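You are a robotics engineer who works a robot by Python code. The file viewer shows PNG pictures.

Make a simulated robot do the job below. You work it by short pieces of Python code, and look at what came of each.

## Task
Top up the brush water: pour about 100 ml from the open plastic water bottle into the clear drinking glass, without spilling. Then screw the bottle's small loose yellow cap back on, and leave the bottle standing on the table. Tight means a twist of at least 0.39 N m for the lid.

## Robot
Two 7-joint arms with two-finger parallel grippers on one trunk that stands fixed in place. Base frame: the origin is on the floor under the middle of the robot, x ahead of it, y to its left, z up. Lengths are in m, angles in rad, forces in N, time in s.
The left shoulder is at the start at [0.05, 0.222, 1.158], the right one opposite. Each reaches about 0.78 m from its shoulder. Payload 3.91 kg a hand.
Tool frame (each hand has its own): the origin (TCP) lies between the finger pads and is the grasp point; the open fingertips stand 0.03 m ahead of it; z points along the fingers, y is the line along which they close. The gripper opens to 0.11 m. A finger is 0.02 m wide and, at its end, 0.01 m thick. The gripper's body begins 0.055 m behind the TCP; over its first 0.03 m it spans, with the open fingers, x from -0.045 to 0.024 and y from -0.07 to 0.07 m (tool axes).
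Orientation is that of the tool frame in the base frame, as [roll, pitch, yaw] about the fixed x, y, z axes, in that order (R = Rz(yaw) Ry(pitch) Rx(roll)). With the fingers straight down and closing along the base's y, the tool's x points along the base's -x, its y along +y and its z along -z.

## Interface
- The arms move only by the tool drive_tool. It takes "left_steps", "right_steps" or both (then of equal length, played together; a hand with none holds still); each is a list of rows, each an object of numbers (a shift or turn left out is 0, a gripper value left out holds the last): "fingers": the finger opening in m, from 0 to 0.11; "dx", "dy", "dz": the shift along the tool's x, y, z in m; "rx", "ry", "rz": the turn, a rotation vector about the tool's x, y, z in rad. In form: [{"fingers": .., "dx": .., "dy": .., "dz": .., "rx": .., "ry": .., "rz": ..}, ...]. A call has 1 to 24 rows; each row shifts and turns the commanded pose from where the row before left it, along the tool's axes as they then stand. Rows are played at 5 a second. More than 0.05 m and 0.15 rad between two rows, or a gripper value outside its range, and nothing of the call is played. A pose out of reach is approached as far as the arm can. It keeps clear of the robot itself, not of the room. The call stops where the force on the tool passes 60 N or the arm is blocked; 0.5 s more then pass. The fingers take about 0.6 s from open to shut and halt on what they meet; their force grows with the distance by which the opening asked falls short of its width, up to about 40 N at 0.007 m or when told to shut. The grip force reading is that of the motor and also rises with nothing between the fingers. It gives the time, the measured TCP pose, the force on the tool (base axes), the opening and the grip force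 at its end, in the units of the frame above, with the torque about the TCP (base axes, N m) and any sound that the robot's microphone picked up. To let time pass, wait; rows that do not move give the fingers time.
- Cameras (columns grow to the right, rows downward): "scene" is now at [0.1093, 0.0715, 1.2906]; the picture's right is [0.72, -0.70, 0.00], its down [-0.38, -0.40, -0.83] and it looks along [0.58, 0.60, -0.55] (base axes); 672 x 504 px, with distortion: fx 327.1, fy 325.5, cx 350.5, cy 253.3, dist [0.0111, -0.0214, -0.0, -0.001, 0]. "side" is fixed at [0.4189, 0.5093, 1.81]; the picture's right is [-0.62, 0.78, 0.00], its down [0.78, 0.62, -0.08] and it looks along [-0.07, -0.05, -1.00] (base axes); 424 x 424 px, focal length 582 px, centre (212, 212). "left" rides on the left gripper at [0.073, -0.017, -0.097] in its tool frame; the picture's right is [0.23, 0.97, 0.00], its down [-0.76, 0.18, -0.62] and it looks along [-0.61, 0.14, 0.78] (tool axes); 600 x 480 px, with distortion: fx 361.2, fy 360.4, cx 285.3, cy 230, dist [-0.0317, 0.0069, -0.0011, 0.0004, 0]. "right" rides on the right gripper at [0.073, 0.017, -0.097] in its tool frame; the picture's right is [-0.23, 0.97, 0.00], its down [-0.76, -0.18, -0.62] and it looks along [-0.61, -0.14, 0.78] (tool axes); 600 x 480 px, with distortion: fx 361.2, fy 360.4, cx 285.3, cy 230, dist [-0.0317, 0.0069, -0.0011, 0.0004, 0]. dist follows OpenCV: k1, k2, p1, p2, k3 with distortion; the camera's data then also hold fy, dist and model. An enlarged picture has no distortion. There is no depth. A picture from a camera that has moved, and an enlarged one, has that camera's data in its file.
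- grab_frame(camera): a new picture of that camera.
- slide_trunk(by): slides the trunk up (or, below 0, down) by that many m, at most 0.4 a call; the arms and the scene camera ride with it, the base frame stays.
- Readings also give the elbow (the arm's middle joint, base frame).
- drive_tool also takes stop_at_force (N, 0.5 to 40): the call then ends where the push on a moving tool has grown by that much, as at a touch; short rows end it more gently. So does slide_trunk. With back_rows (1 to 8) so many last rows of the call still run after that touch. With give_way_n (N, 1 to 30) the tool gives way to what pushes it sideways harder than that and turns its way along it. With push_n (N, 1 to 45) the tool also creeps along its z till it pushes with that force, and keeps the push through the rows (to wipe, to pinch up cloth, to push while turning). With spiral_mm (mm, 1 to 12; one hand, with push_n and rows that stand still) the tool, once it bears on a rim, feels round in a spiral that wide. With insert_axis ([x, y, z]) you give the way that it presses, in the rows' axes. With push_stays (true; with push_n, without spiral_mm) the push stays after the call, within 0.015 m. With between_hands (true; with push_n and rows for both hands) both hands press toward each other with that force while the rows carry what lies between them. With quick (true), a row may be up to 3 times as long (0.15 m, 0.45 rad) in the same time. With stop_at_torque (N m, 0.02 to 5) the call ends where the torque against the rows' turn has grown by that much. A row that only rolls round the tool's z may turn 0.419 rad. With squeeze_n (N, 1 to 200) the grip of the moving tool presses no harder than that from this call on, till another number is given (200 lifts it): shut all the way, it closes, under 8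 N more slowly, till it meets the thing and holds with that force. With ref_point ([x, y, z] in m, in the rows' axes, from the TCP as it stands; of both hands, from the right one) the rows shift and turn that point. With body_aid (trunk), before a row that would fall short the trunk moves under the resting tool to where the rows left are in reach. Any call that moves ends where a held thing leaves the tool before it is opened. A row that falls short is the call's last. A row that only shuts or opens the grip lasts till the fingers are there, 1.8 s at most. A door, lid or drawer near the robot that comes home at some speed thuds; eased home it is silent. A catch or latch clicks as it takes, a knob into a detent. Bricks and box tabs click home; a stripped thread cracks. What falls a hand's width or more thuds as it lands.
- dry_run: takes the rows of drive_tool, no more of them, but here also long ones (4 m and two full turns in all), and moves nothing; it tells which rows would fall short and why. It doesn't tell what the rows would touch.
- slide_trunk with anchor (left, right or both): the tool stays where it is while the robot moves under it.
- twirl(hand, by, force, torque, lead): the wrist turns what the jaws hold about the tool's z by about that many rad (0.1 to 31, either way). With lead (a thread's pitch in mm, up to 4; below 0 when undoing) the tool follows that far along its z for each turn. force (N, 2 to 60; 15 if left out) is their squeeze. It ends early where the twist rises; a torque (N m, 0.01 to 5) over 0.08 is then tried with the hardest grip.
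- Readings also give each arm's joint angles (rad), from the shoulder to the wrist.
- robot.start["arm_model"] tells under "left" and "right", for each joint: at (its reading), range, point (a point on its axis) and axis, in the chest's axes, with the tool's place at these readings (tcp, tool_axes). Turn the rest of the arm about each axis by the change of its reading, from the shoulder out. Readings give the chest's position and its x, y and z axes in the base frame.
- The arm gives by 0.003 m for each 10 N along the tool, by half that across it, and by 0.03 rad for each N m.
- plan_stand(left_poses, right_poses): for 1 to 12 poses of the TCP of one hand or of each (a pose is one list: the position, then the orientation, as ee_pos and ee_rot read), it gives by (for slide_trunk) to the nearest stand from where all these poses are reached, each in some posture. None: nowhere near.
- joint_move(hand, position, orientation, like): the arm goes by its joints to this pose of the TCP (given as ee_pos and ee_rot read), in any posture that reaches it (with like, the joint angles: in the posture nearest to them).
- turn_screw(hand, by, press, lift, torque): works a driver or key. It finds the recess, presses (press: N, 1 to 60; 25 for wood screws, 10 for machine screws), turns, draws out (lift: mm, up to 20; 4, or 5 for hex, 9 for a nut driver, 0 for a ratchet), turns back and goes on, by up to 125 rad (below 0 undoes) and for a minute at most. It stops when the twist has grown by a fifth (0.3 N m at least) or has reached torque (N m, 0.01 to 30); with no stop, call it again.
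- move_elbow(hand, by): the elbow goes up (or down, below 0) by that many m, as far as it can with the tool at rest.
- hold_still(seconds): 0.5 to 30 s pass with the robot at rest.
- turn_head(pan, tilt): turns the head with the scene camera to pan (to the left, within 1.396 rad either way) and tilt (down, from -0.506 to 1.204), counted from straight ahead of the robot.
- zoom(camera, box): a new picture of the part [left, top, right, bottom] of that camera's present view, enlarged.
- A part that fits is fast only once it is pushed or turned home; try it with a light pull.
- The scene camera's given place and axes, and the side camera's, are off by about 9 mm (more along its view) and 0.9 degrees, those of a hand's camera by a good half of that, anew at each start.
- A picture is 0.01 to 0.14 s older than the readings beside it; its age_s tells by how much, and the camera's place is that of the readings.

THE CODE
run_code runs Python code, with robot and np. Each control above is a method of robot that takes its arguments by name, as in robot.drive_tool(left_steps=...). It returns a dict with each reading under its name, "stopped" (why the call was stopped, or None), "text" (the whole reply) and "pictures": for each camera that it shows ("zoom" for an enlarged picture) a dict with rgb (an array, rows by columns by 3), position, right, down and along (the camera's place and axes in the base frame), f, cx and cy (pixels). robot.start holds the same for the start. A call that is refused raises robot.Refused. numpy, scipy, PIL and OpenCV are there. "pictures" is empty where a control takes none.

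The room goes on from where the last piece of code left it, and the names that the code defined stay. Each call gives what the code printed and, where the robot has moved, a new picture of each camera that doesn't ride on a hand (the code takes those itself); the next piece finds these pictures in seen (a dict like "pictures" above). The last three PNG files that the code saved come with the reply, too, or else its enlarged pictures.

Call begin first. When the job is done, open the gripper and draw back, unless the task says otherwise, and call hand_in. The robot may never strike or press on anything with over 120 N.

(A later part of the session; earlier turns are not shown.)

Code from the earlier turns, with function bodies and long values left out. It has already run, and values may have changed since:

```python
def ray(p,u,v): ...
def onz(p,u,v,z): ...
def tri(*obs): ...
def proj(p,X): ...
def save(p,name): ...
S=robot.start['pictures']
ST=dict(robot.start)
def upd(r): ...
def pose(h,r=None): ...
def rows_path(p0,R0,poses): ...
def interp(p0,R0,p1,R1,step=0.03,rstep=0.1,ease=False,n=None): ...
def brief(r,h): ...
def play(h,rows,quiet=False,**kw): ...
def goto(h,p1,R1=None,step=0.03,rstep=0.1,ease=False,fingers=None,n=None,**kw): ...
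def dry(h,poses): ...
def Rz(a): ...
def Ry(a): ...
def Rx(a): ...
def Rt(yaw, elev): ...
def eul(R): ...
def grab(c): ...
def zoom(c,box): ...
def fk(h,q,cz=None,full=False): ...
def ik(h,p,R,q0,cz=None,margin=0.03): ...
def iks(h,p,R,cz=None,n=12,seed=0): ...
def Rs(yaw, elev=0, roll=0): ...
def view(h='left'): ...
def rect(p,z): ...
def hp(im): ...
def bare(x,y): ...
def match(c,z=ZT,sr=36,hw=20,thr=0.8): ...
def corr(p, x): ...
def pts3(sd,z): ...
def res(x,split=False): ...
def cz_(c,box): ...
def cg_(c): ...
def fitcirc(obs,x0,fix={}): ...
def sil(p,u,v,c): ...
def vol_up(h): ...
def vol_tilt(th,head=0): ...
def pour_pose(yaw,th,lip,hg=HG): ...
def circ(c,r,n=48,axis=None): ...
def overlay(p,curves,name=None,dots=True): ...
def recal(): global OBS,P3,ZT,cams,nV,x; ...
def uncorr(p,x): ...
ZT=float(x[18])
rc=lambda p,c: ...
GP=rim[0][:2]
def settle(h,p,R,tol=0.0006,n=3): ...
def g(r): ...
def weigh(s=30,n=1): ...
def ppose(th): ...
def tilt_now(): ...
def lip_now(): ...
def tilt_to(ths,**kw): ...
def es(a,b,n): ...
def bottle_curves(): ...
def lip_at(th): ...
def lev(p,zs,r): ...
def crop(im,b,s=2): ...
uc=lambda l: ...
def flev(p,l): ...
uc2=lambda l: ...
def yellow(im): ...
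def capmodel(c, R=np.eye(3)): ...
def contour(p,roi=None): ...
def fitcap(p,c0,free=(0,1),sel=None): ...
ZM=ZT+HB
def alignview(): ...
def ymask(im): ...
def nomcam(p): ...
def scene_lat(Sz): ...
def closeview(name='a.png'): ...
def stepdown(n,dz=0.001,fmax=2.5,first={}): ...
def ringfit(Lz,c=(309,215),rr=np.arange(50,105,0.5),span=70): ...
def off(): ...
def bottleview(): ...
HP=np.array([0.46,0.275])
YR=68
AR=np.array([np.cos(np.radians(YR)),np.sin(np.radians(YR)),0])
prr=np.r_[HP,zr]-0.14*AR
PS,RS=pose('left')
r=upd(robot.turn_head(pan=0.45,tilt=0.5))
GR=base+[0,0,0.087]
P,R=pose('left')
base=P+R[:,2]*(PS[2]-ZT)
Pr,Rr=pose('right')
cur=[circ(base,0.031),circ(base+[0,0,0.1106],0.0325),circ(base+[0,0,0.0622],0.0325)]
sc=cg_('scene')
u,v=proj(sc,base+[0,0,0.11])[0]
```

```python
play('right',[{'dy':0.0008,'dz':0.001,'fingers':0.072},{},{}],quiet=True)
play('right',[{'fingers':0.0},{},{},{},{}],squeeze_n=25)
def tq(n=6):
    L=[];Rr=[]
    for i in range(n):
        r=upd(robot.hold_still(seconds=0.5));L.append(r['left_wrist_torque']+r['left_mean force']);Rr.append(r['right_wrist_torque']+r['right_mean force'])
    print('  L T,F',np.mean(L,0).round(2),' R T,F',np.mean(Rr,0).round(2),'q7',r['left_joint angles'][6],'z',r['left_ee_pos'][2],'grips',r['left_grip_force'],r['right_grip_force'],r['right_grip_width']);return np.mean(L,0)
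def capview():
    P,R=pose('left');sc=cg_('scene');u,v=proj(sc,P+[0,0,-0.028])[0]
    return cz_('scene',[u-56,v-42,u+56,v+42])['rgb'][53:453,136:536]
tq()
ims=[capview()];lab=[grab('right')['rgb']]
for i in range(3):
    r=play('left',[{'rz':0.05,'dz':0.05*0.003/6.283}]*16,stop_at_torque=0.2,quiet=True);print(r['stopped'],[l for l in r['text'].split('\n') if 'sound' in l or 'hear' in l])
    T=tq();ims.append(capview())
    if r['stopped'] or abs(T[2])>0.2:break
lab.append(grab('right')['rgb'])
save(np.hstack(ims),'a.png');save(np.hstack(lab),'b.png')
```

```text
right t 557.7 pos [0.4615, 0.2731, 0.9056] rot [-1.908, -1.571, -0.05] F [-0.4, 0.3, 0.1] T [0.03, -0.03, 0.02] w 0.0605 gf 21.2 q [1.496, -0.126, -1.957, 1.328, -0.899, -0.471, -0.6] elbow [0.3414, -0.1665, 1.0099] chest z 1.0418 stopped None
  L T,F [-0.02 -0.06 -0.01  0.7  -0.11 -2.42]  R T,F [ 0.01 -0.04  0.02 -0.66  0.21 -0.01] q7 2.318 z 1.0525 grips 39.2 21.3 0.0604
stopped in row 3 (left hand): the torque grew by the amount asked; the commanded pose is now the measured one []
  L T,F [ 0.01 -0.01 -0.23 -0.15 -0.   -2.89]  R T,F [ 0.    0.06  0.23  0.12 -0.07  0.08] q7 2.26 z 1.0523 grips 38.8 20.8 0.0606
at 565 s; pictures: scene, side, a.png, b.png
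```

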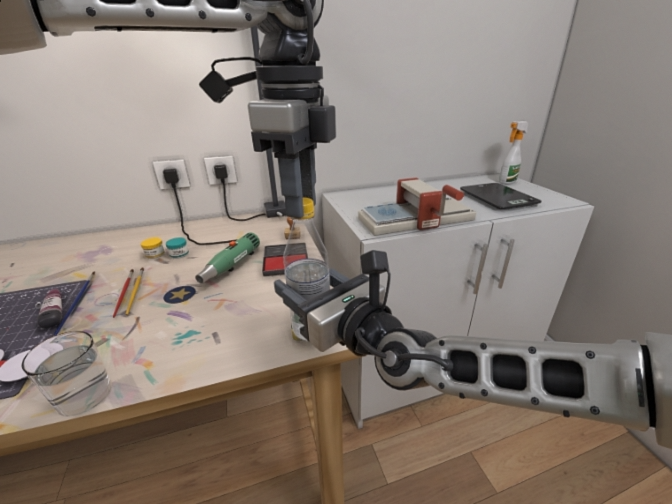

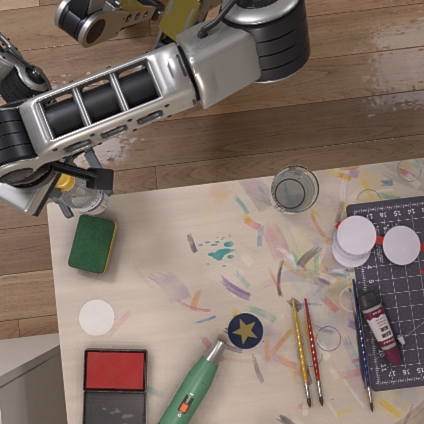

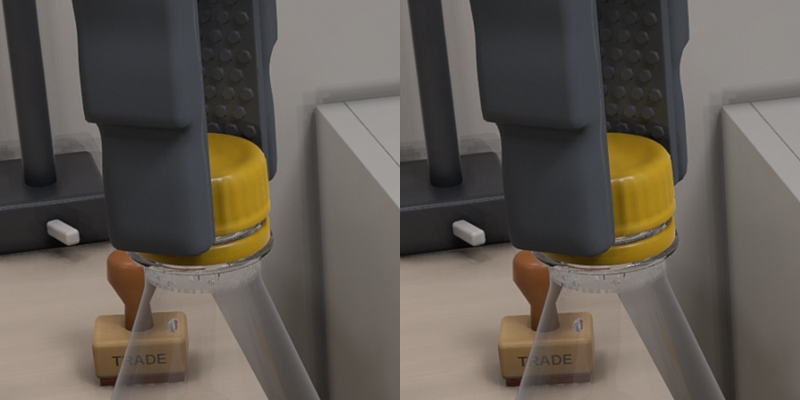

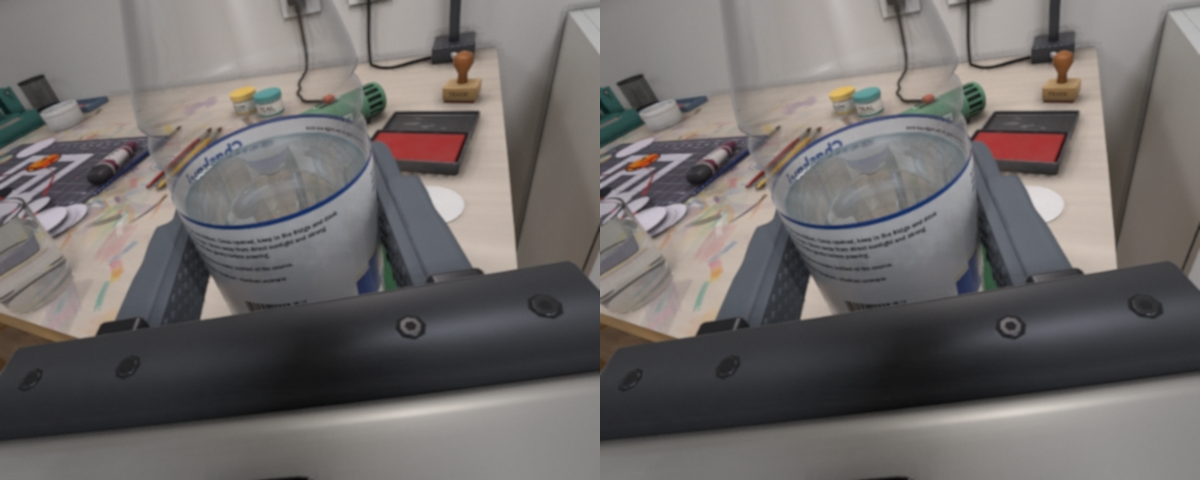

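```python
def snd(r):return [l for l in r['text'].split('\n') if any(w in l.lower() for w in('sound','hear','crack','click','microphone'))]
ims=[capview()]
for i in range(30):
    r=play('left',[{'rz':0.012},{},{}],quiet=True)
    if snd(r) or r['stopped']:print(snd(r),r['stopped'])
    T=tq(3)
    if T[2]>0.52 or snd(r) or r['stopped']:break
ims.append(capview());lab=[lab[-1],grab('right')['rgb']]
save(np.hstack(ims),'a.png');save(np.hstack(lab),'b.png')
```

```text
L T,F [-0.06 -0.09  0.    0.87 -0.76 -3.04]  R T,F [-0.05 -0.05  0.   -1.09  0.64  0.04] q7 2.253 z 1.0515 grips 39.5 20.8 0.0606
  L T,F [ 0.04 -0.09  0.17  1.29 -0.24 -3.14]  R T,F [-0.06 -0.05 -0.14 -1.07 -0.01 -0.17] q7 2.244 z 1.0514 grips 39.3 21.0 0.0606
  L T,F [ 0.08 -0.21  0.25  1.88  0.2  -3.14]  R T,F [-0.08 -0.06 -0.24 -1.88 -0.13 -0.08] q7 2.234 z 1.0513 grips 39.7 20.4 0.0606
  L T,F [ 0.08 -0.1   0.25  1.15 -0.24 -4.04]  R T,F [-0.07 -0.06 -0.23 -1.06  0.01  0.97] q7 2.225 z 1.0522 grips 39.3 20.7 0.0606
  L T,F [ 0.05 -0.07  0.29  1.21 -0.27 -4.78]  R T,F [-0.07 -0.03 -0.26 -1.16  0.1   1.46] q7 2.208 z 1.0523 grips 39.7 20.5 0.0606
  L T,F [ 0.1  -0.2   0.29  1.73  0.32 -4.24]  R T,F [-0.06 -0.04 -0.28 -1.55 -0.26  0.63] q7 2.197 z 1.0521 grips 38.9 20.7 0.0606
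  L T,F [ 0.04 -0.09  0.33  0.73 -0.16 -4.54]  R T,F [-0.07 -0.03 -0.32 -0.88  0.17  1.35] q7 2.18 z 1.0531 grips 38.8 20.5 0.0606
  L T,F [-0.09 -0.21  0.34  1.54 -1.09 -5.25]  R T,F [-0.1  -0.01 -0.35 -1.57  1.06  1.58] q7 2.164 z 1.053 grips 39.3 20.8 0.0605
  L T,F [ 0.01 -0.16  0.24  0.99 -0.12 -2.89]  R T,F [-0.03  0.03 -0.24 -1.41  0.19 -0.18] q7 2.154 z 1.0531 grips 39.2 23.6 0.0601
  L T,F [-0.13 -0.13  0.34  0.6  -1.14 -2.92]  R T,F [-0.03  0.03 -0.36 -0.61  1.18  0.11] q7 2.14 z 1.0531 grips 39.0 24.1 0.0601
  L T,F [-0.02 -0.11  0.38  1.   -0.38 -3.2 ]  R T,F [-0.04 -0.04 -0.37 -1.1   0.45  0.03] q7 2.136 z 1.0531 grips 38.8 23.3 0.0601
  L T,F [-0.12 -0.08  0.35  0.38 -1.09 -3.  ]  R T,F [-0.02  0.06 -0.36 -0.47  1.08  0.13] q7 2.121 z 1.053 grips 39.2 22.8 0.0599
  L T,F [-0.12 -0.22  0.33  1.94 -0.73 -4.74]  R T,F [-0.01 -0.05 -0.35 -1.83  1.04  1.28] q7 2.108 z 1.0536 grips 39.6 22.4 0.0598
  L T,F [-0.15 -0.28  0.33  2.29 -1.25 -4.57]  R T,F [-0.07 -0.02 -0.34 -2.3   1.37  1.29] q7 2.1 z 1.0533 grips 39.5 23.1 0.0596
  L T,F [-0.16 -0.25  0.35  2.19 -1.4  -5.33]  R T,F [-0.02 -0.04 -0.36 -1.92  1.71  2.21] q7 2.089 z 1.0536 grips 39.4 21.7 0.0597
  L T,F [-0.15 -0.27  0.37  2.09 -1.26 -5.34]  R T,F [-0.03 -0.03 -0.38 -1.87  1.09  2.05] q7 2.072 z 1.0529 grips 39.1 20.6 0.0594
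  L T,F [-0.14 -0.22  0.37  1.71 -0.59 -5.9 ]  R T,F [ 0.02 -0.   -0.36 -1.92  0.53  2.57] q7 2.07 z 1.0524 grips 39.1 20.8 0.0594
  L T,F [-0.08 -0.28  0.39  1.7  -0.07 -4.49]  R T,F [ 0.09  0.05 -0.4  -1.83  0.32  1.18] q7 2.056 z 1.0521 grips 39.0 21.2 0.0592
  L T,F [-0.12 -0.15  0.4   1.01 -1.19 -3.52]  R T,F [-0.05  0.01 -0.43 -1.23  1.34  0.75] q7 2.042 z 1.0519 grips 39.3 21.4 0.0592
  L T,F [-0.17 -0.3   0.43  2.14 -1.52 -3.51]  R T,F [-0.08 -0.02 -0.45 -2.09  1.51  0.45] q7 2.028 z 1.0518 grips 39.3 21.7 0.0591
  L T,F [-0.14 -0.22  0.42  1.97 -0.88 -2.96]  R T,F [ 0.02 -0.04 -0.44 -1.92  0.91  0.03] q7 2.019 z 1.0517 grips 39.5 21.2 0.0591
  L T,F [-0.2  -0.25  0.46  1.73 -1.58 -3.2 ]  R T,F [-0.08 -0.06 -0.47 -2.    1.81  0.15] q7 2.009 z 1.0517 grips 39.3 20.8 0.0591
  L T,F [-0.13 -0.32  0.47  2.37 -1.13 -3.18]  R T,F [-0.01 -0.02 -0.47 -2.34  1.05  0.12] q7 1.995 z 1.0517 grips 39.2 21.8 0.0591
  L T,F [-0.17 -0.28  0.44  2.   -1.77 -3.12]  R T,F [-0.04 -0.05 -0.45 -1.9   1.74  0.13] q7 1.984 z 1.0516 grips 39.4 21.2 0.0591
  L T,F [-0.16 -0.29  0.45  2.46 -1.76 -3.27]  R T,F [-0.06 -0.12 -0.45 -2.27  1.78  0.05] q7 1.979 z 1.0527 grips 39.1 21.5 0.0591
  L T,F [-0.09 -0.2   0.51  2.54 -1.46 -3.95]  R T,F [-0.11 -0.15 -0.51 -2.59  1.76  0.86] q7 1.963 z 1.0519 grips 39.2 21.3 0.0591
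  L T,F [-0.09 -0.14  0.52  2.5  -1.2  -3.3 ]  R T,F [-0.08 -0.22 -0.51 -2.82  1.21  0.25] q7 1.951 z 1.0518 grips 39.4 21.5 0.0591
  L T,F [-0.11 -0.07  0.5   1.38 -1.29 -2.55]  R T,F [-0.06 -0.13 -0.52 -1.51  1.09 -0.11] q7 1.95 z 1.0518 grips 39.2 21.3 0.0591
  L T,F [ 0.01 -0.09  0.55  1.84 -0.21 -4.72]  R T,F [-0.   -0.18 -0.53 -1.8   0.42  1.43] q7 1.943 z 1.0525 grips 39.0 21.3 0.0591
at 629 s; pictures: scene, side, a.png, b.png
```

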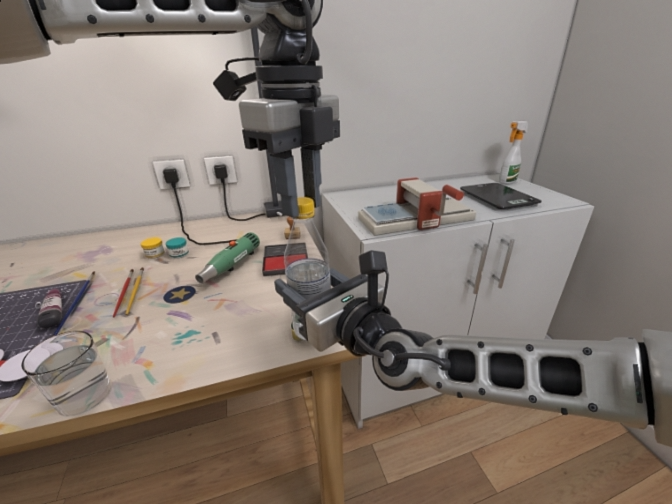

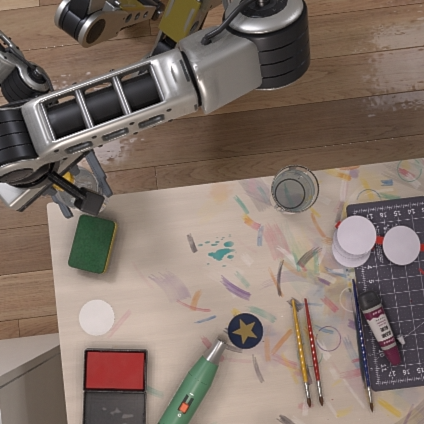

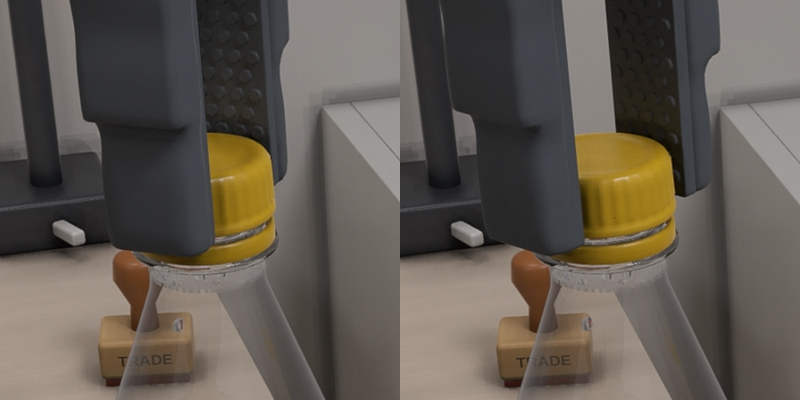

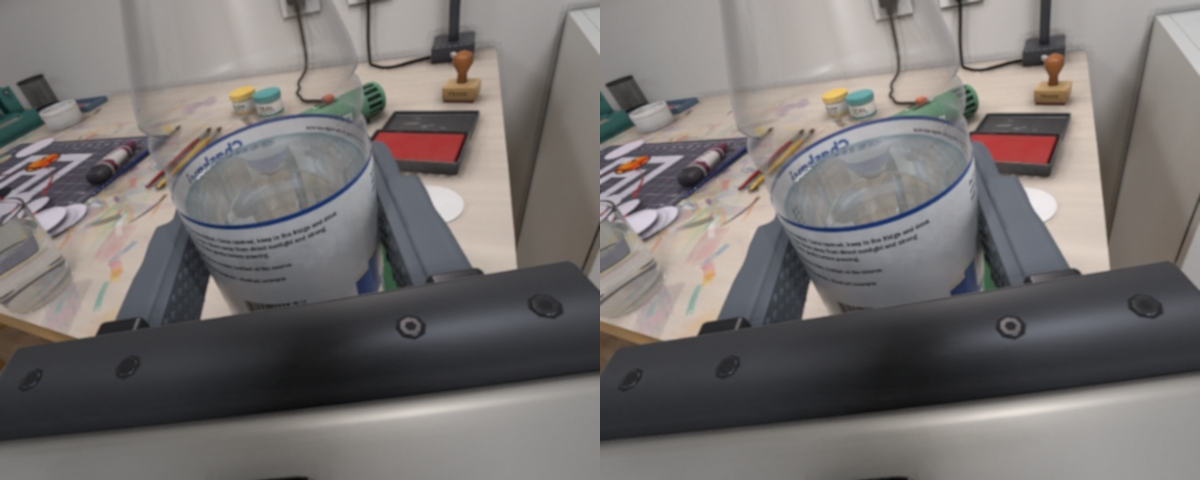

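```python
play('right',[{'fingers':0.07},{},{},{'fingers':0.11},{},{}])
r=upd(robot.hold_still(seconds=1.5));print(r['left_mean force'],g(r))
goto('right',prr,Rs(YR),ease=True,step=0.02)
P,R=pose('left');yaw_=np.degrees(np.arctan2(-R[1,0],-R[0,0]));print(yaw_)
goto('left',[0.4995,0.519,PS[2]+0.06],Rt(yaw_,90),n=24,ease=True)
r=upd(robot.turn_head(pan=0.85,tilt=0.45))
goto('left',[0.4995,0.519,PS[2]+0.015],Rt(yaw_,90),n=10,ease=True)
save(bottleview(),'b.png')
```

```text
right t 631.0 pos [0.4609, 0.2728, 0.9042] rot [1.75, -1.564, 2.571] F [0.0, 0.5, 0.1] T [-0.01, -0.01, -0.01] w 0.1099 gf 0.0 q [1.503, -0.131, -1.963, 1.33, -0.873, -0.482, -0.623] elbow [0.3435, -0.1641, 1.0151] chest z 1.0415 stopped None
[0.01, 0.19, -3.22] (632.5, 0.0302, 39.2, None)
right t 635.0 pos [0.4096, 0.1466, 0.9069] rot [0.204, -1.568, -2.162] F [0.1, -0.1, 0.0] T [0.01, 0.01, 0.0] w 0.1099 gf 0.1 q [1.593, 0.281, -2.059, 1.915, -0.86, -0.656, -0.749] elbow [0.3398, -0.2872, 1.0356] chest z 1.0393 stopped None
-100.64534537438098
left t 640.2 pos [0.4985, 0.52, 1.0519] rot [-3.138, 0.001, 1.385] F [-0.1, -0.1, -3.0] T [0.01, -0.01, -0.01] w 0.0302 gf 39.1 q [-0.923, 2.402, 0.756, 0.541, -1.047, 1.801, 1.052] elbow [0.2435, 0.4127, 1.1676] chest z 1.0416 stopped None
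left t 643.9 pos [0.5007, 0.5188, 1.01] rot [-3.138, 0.001, 1.385] F [0.7, -0.3, -4.2] T [-0.02, -0.02, -0.01] w 0.0302 gf 39.0 q [-0.92, 2.32, 0.73, 0.726, -1.049, 1.684, 1.134] elbow [0.2287, 0.4295, 1.1577] chest z 1.0416 stopped None
at 644 s; pictures: scene, side, b.png
```

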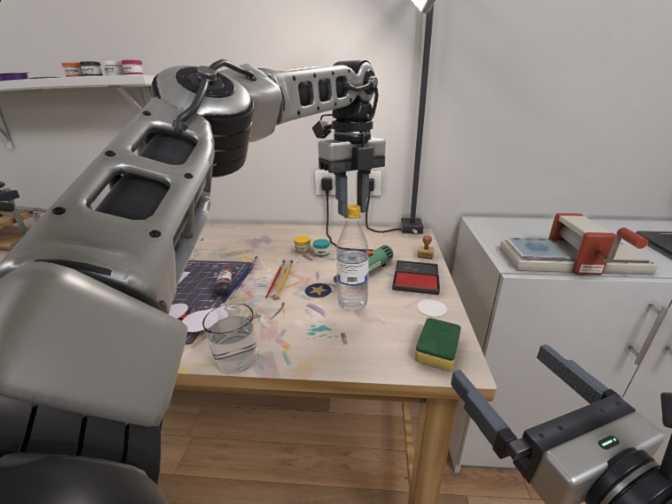

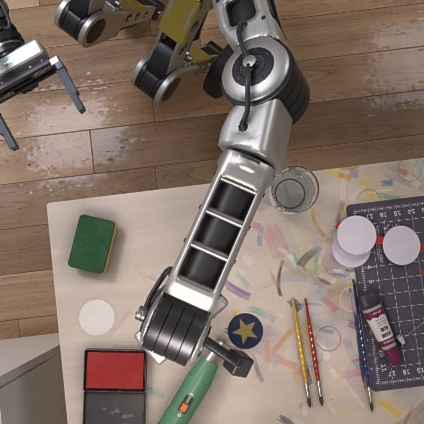

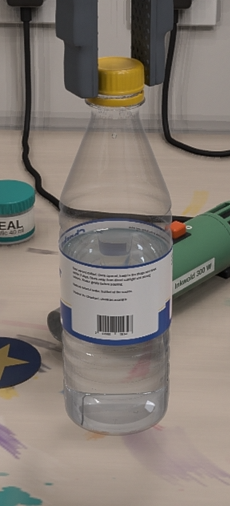

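```python
goto('left',[0.4995,0.519,PS[2]+0.012],Rt(yaw_+80,90),n=14,ease=True)
goto('left',[0.4995,0.519,PS[2]+0.002],Rt(yaw_+80,90),n=8,ease=True)
for i in range(10):
    r=play('left',[{'dz':0.001},{},{},{},{}],quiet=True);f=r['left_mean force'];print(r['left_ee_pos'],f,r['left_wrist_torque'])
    if f[2]>-0.8:break
if f[2]>-0.8:
    play('left',[{'fingers':0.036},{},{},{'fingers':0.07},{},{}])
    P,R=pose('left');goto('left',P+[0,0,0.055],R,n=8,ease=True)
save(bottleview(),'b.png')
```

```text
left t 647.0 pos [0.4973, 0.5193, 1.0038] rot [-3.142, 0.006, 2.783] F [-0.6, -0.2, -2.8] T [-0.01, 0.02, -0.01] w 0.0302 gf 39.5 q [-0.892, 2.306, 0.674, 0.777, -1.018, 1.642, 2.545] elbow [0.2245, 0.4359, 1.1611] chest z 1.0428 stopped None
left t 649.1 pos [0.5005, 0.5178, 0.9943] rot [3.138, -0.002, 2.782] F [0.8, 0.1, -3.5] T [0.0, 0.04, -0.03] w 0.0302 gf 39.1 q [-0.913, 2.309, 0.67, 0.777, -1.014, 1.627, 2.545] elbow [0.2225, 0.4342, 1.1595] chest z 1.0428 stopped None
[0.5007, 0.518, 0.994] [0.21, -0.21, -3.31] [0.04, 0.03, -0.02]
[0.5001, 0.518, 0.9938] [0.03, -0.2, -3.06] [0.01, 0.03, 0.02]
[0.5002, 0.5179, 0.9937] [0.32, -0.26, -0.1] [0.05, 0.01, 0.03]
left t 654.1 pos [0.5005, 0.5189, 0.9921] rot [3.138, -0.002, 2.782] F [0.3, 0.0, -0.3] T [-0.01, -0.02, 0.01] w 0.0705 gf 0.0 q [-0.915, 2.307, 0.668, 0.784, -1.014, 1.618, 2.548] elbow [0.2269, 0.4386, 1.1579] chest z 1.0428 stopped None
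left t 655.9 pos [0.5007, 0.5183, 1.0489] rot [3.138, -0.001, 2.782] F [-0.7, 0.3, -1.0] T [0.02, 0.0, 0.0] w 0.0705 gf 0.0 q [-0.906, 2.409, 0.667, 0.572, -0.976, 1.759, 2.457] elbow [0.2427, 0.412, 1.1719] chest z 1.0428 stopped None
at 656 s; pictures: scene, side, b.png
```

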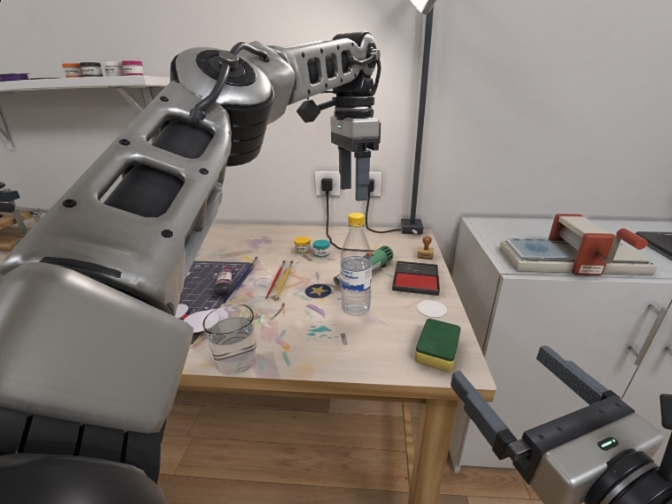

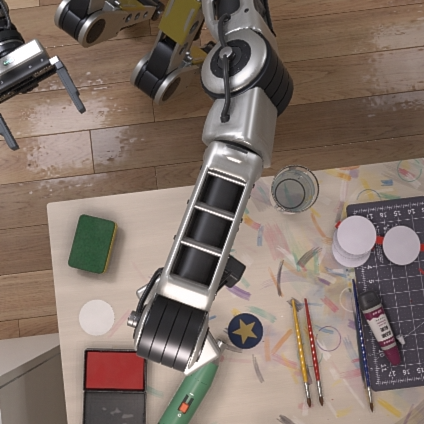

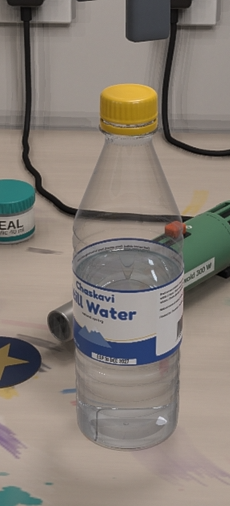

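```python
P,R=pose('left')
tgt=[0.36,0.36,1.10]
dry('left',[(tgt,Rt(300,90))])
goto('left',tgt,Rt(300,90),ease=True,fingers=0.11)
goto('right',prr-0.07*AR+[0,0,0.0],Rs(YR),ease=True)
upd(robot.hold_still(seconds=2))
sc=cg_('scene');u,v=proj(sc,[0.5,0.519,ZM-0.008])[0]
c1=cz_('scene',[u-56,v-42,u+56,v+42])
u,v=proj(sc,[*GP,ZT+0.04])[0];c2=cz_('scene',[u-90,v-67,u+90,v+67])
save(np.hstack([c1['rgb'][:500],c2['rgb'][:500]]),'a.png')
end=grab('side')
save(np.hstack([S['side']['rgb'],end['rgb']]),'b.png')
save(zoom('side',[150,130,350,330]),'c.png')
```

```text
every row is in reach
left t 658.5 pos [0.3598, 0.3596, 1.1004] rot [3.138, -0.002, 2.092] F [0.5, -0.8, 1.2] T [0.01, 0.0, -0.03] w 0.1098 gf 0.0 q [-0.159, 2.206, 0.527, 1.686, -0.902, 1.765, 2.501] elbow [0.094, 0.4577, 1.2216] chest z 1.0424 stopped None
right t 659.6 pos [0.3801, 0.0811, 0.909] rot [-2.725, -1.565, 0.766] F [-0.9, 0.2, 0.3] T [0.02, -0.01, -0.02] w 0.1099 gf 0.1 q [1.616, 0.497, -2.129, 2.135, -0.949, -0.674, -0.766] elbow [0.3182, -0.3469, 1.0473] chest z 1.0431 stopped None
at 662 s; pictures: scene, side, a.png, b.png, c.png
```

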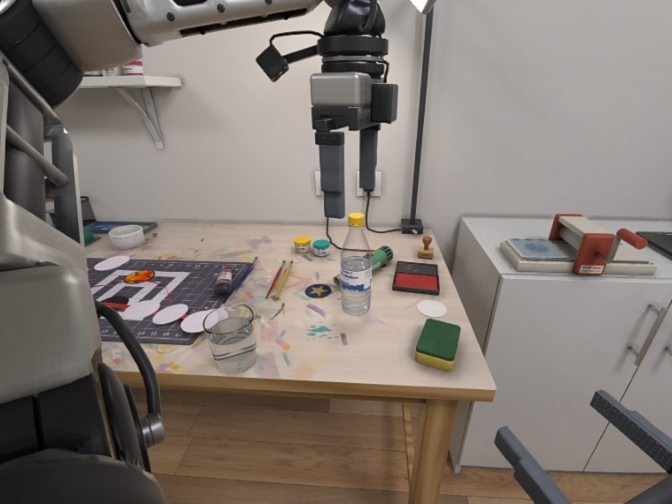

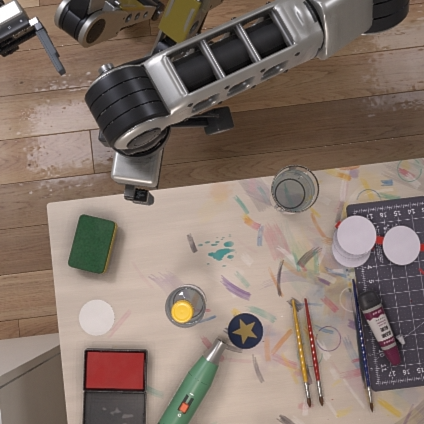

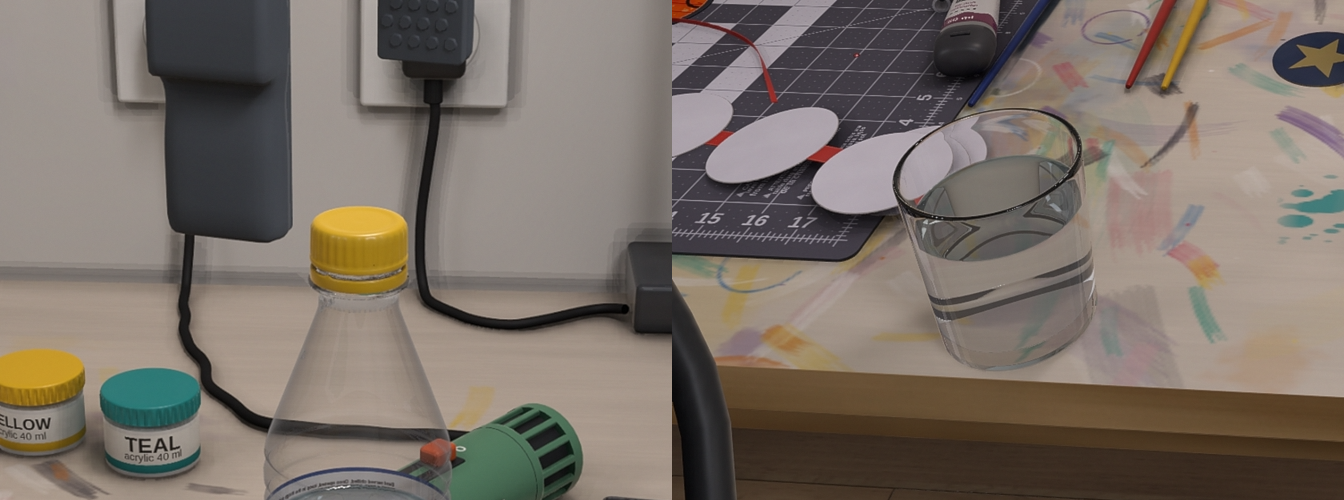

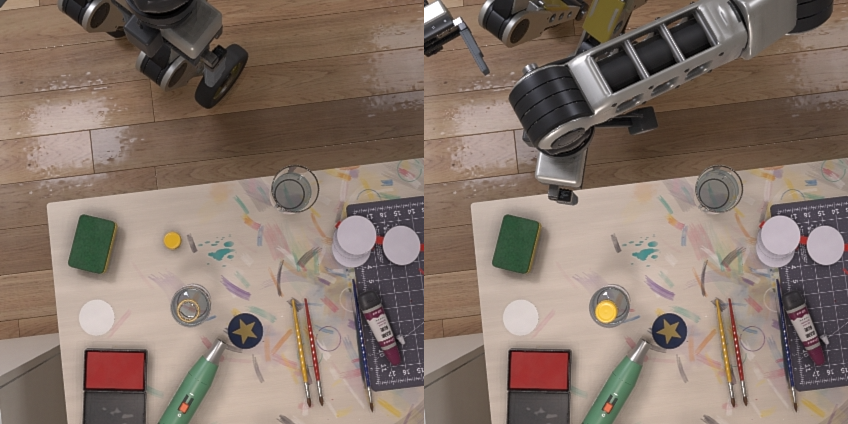

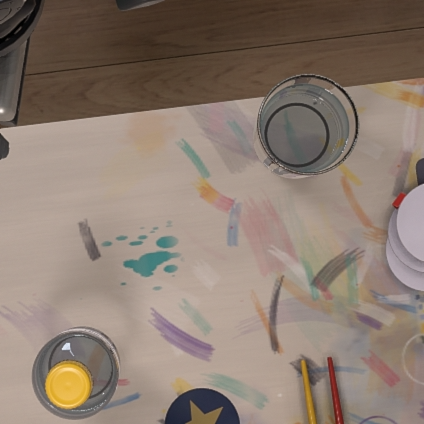

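Request:
hand_in()

```text
Handed in.
```

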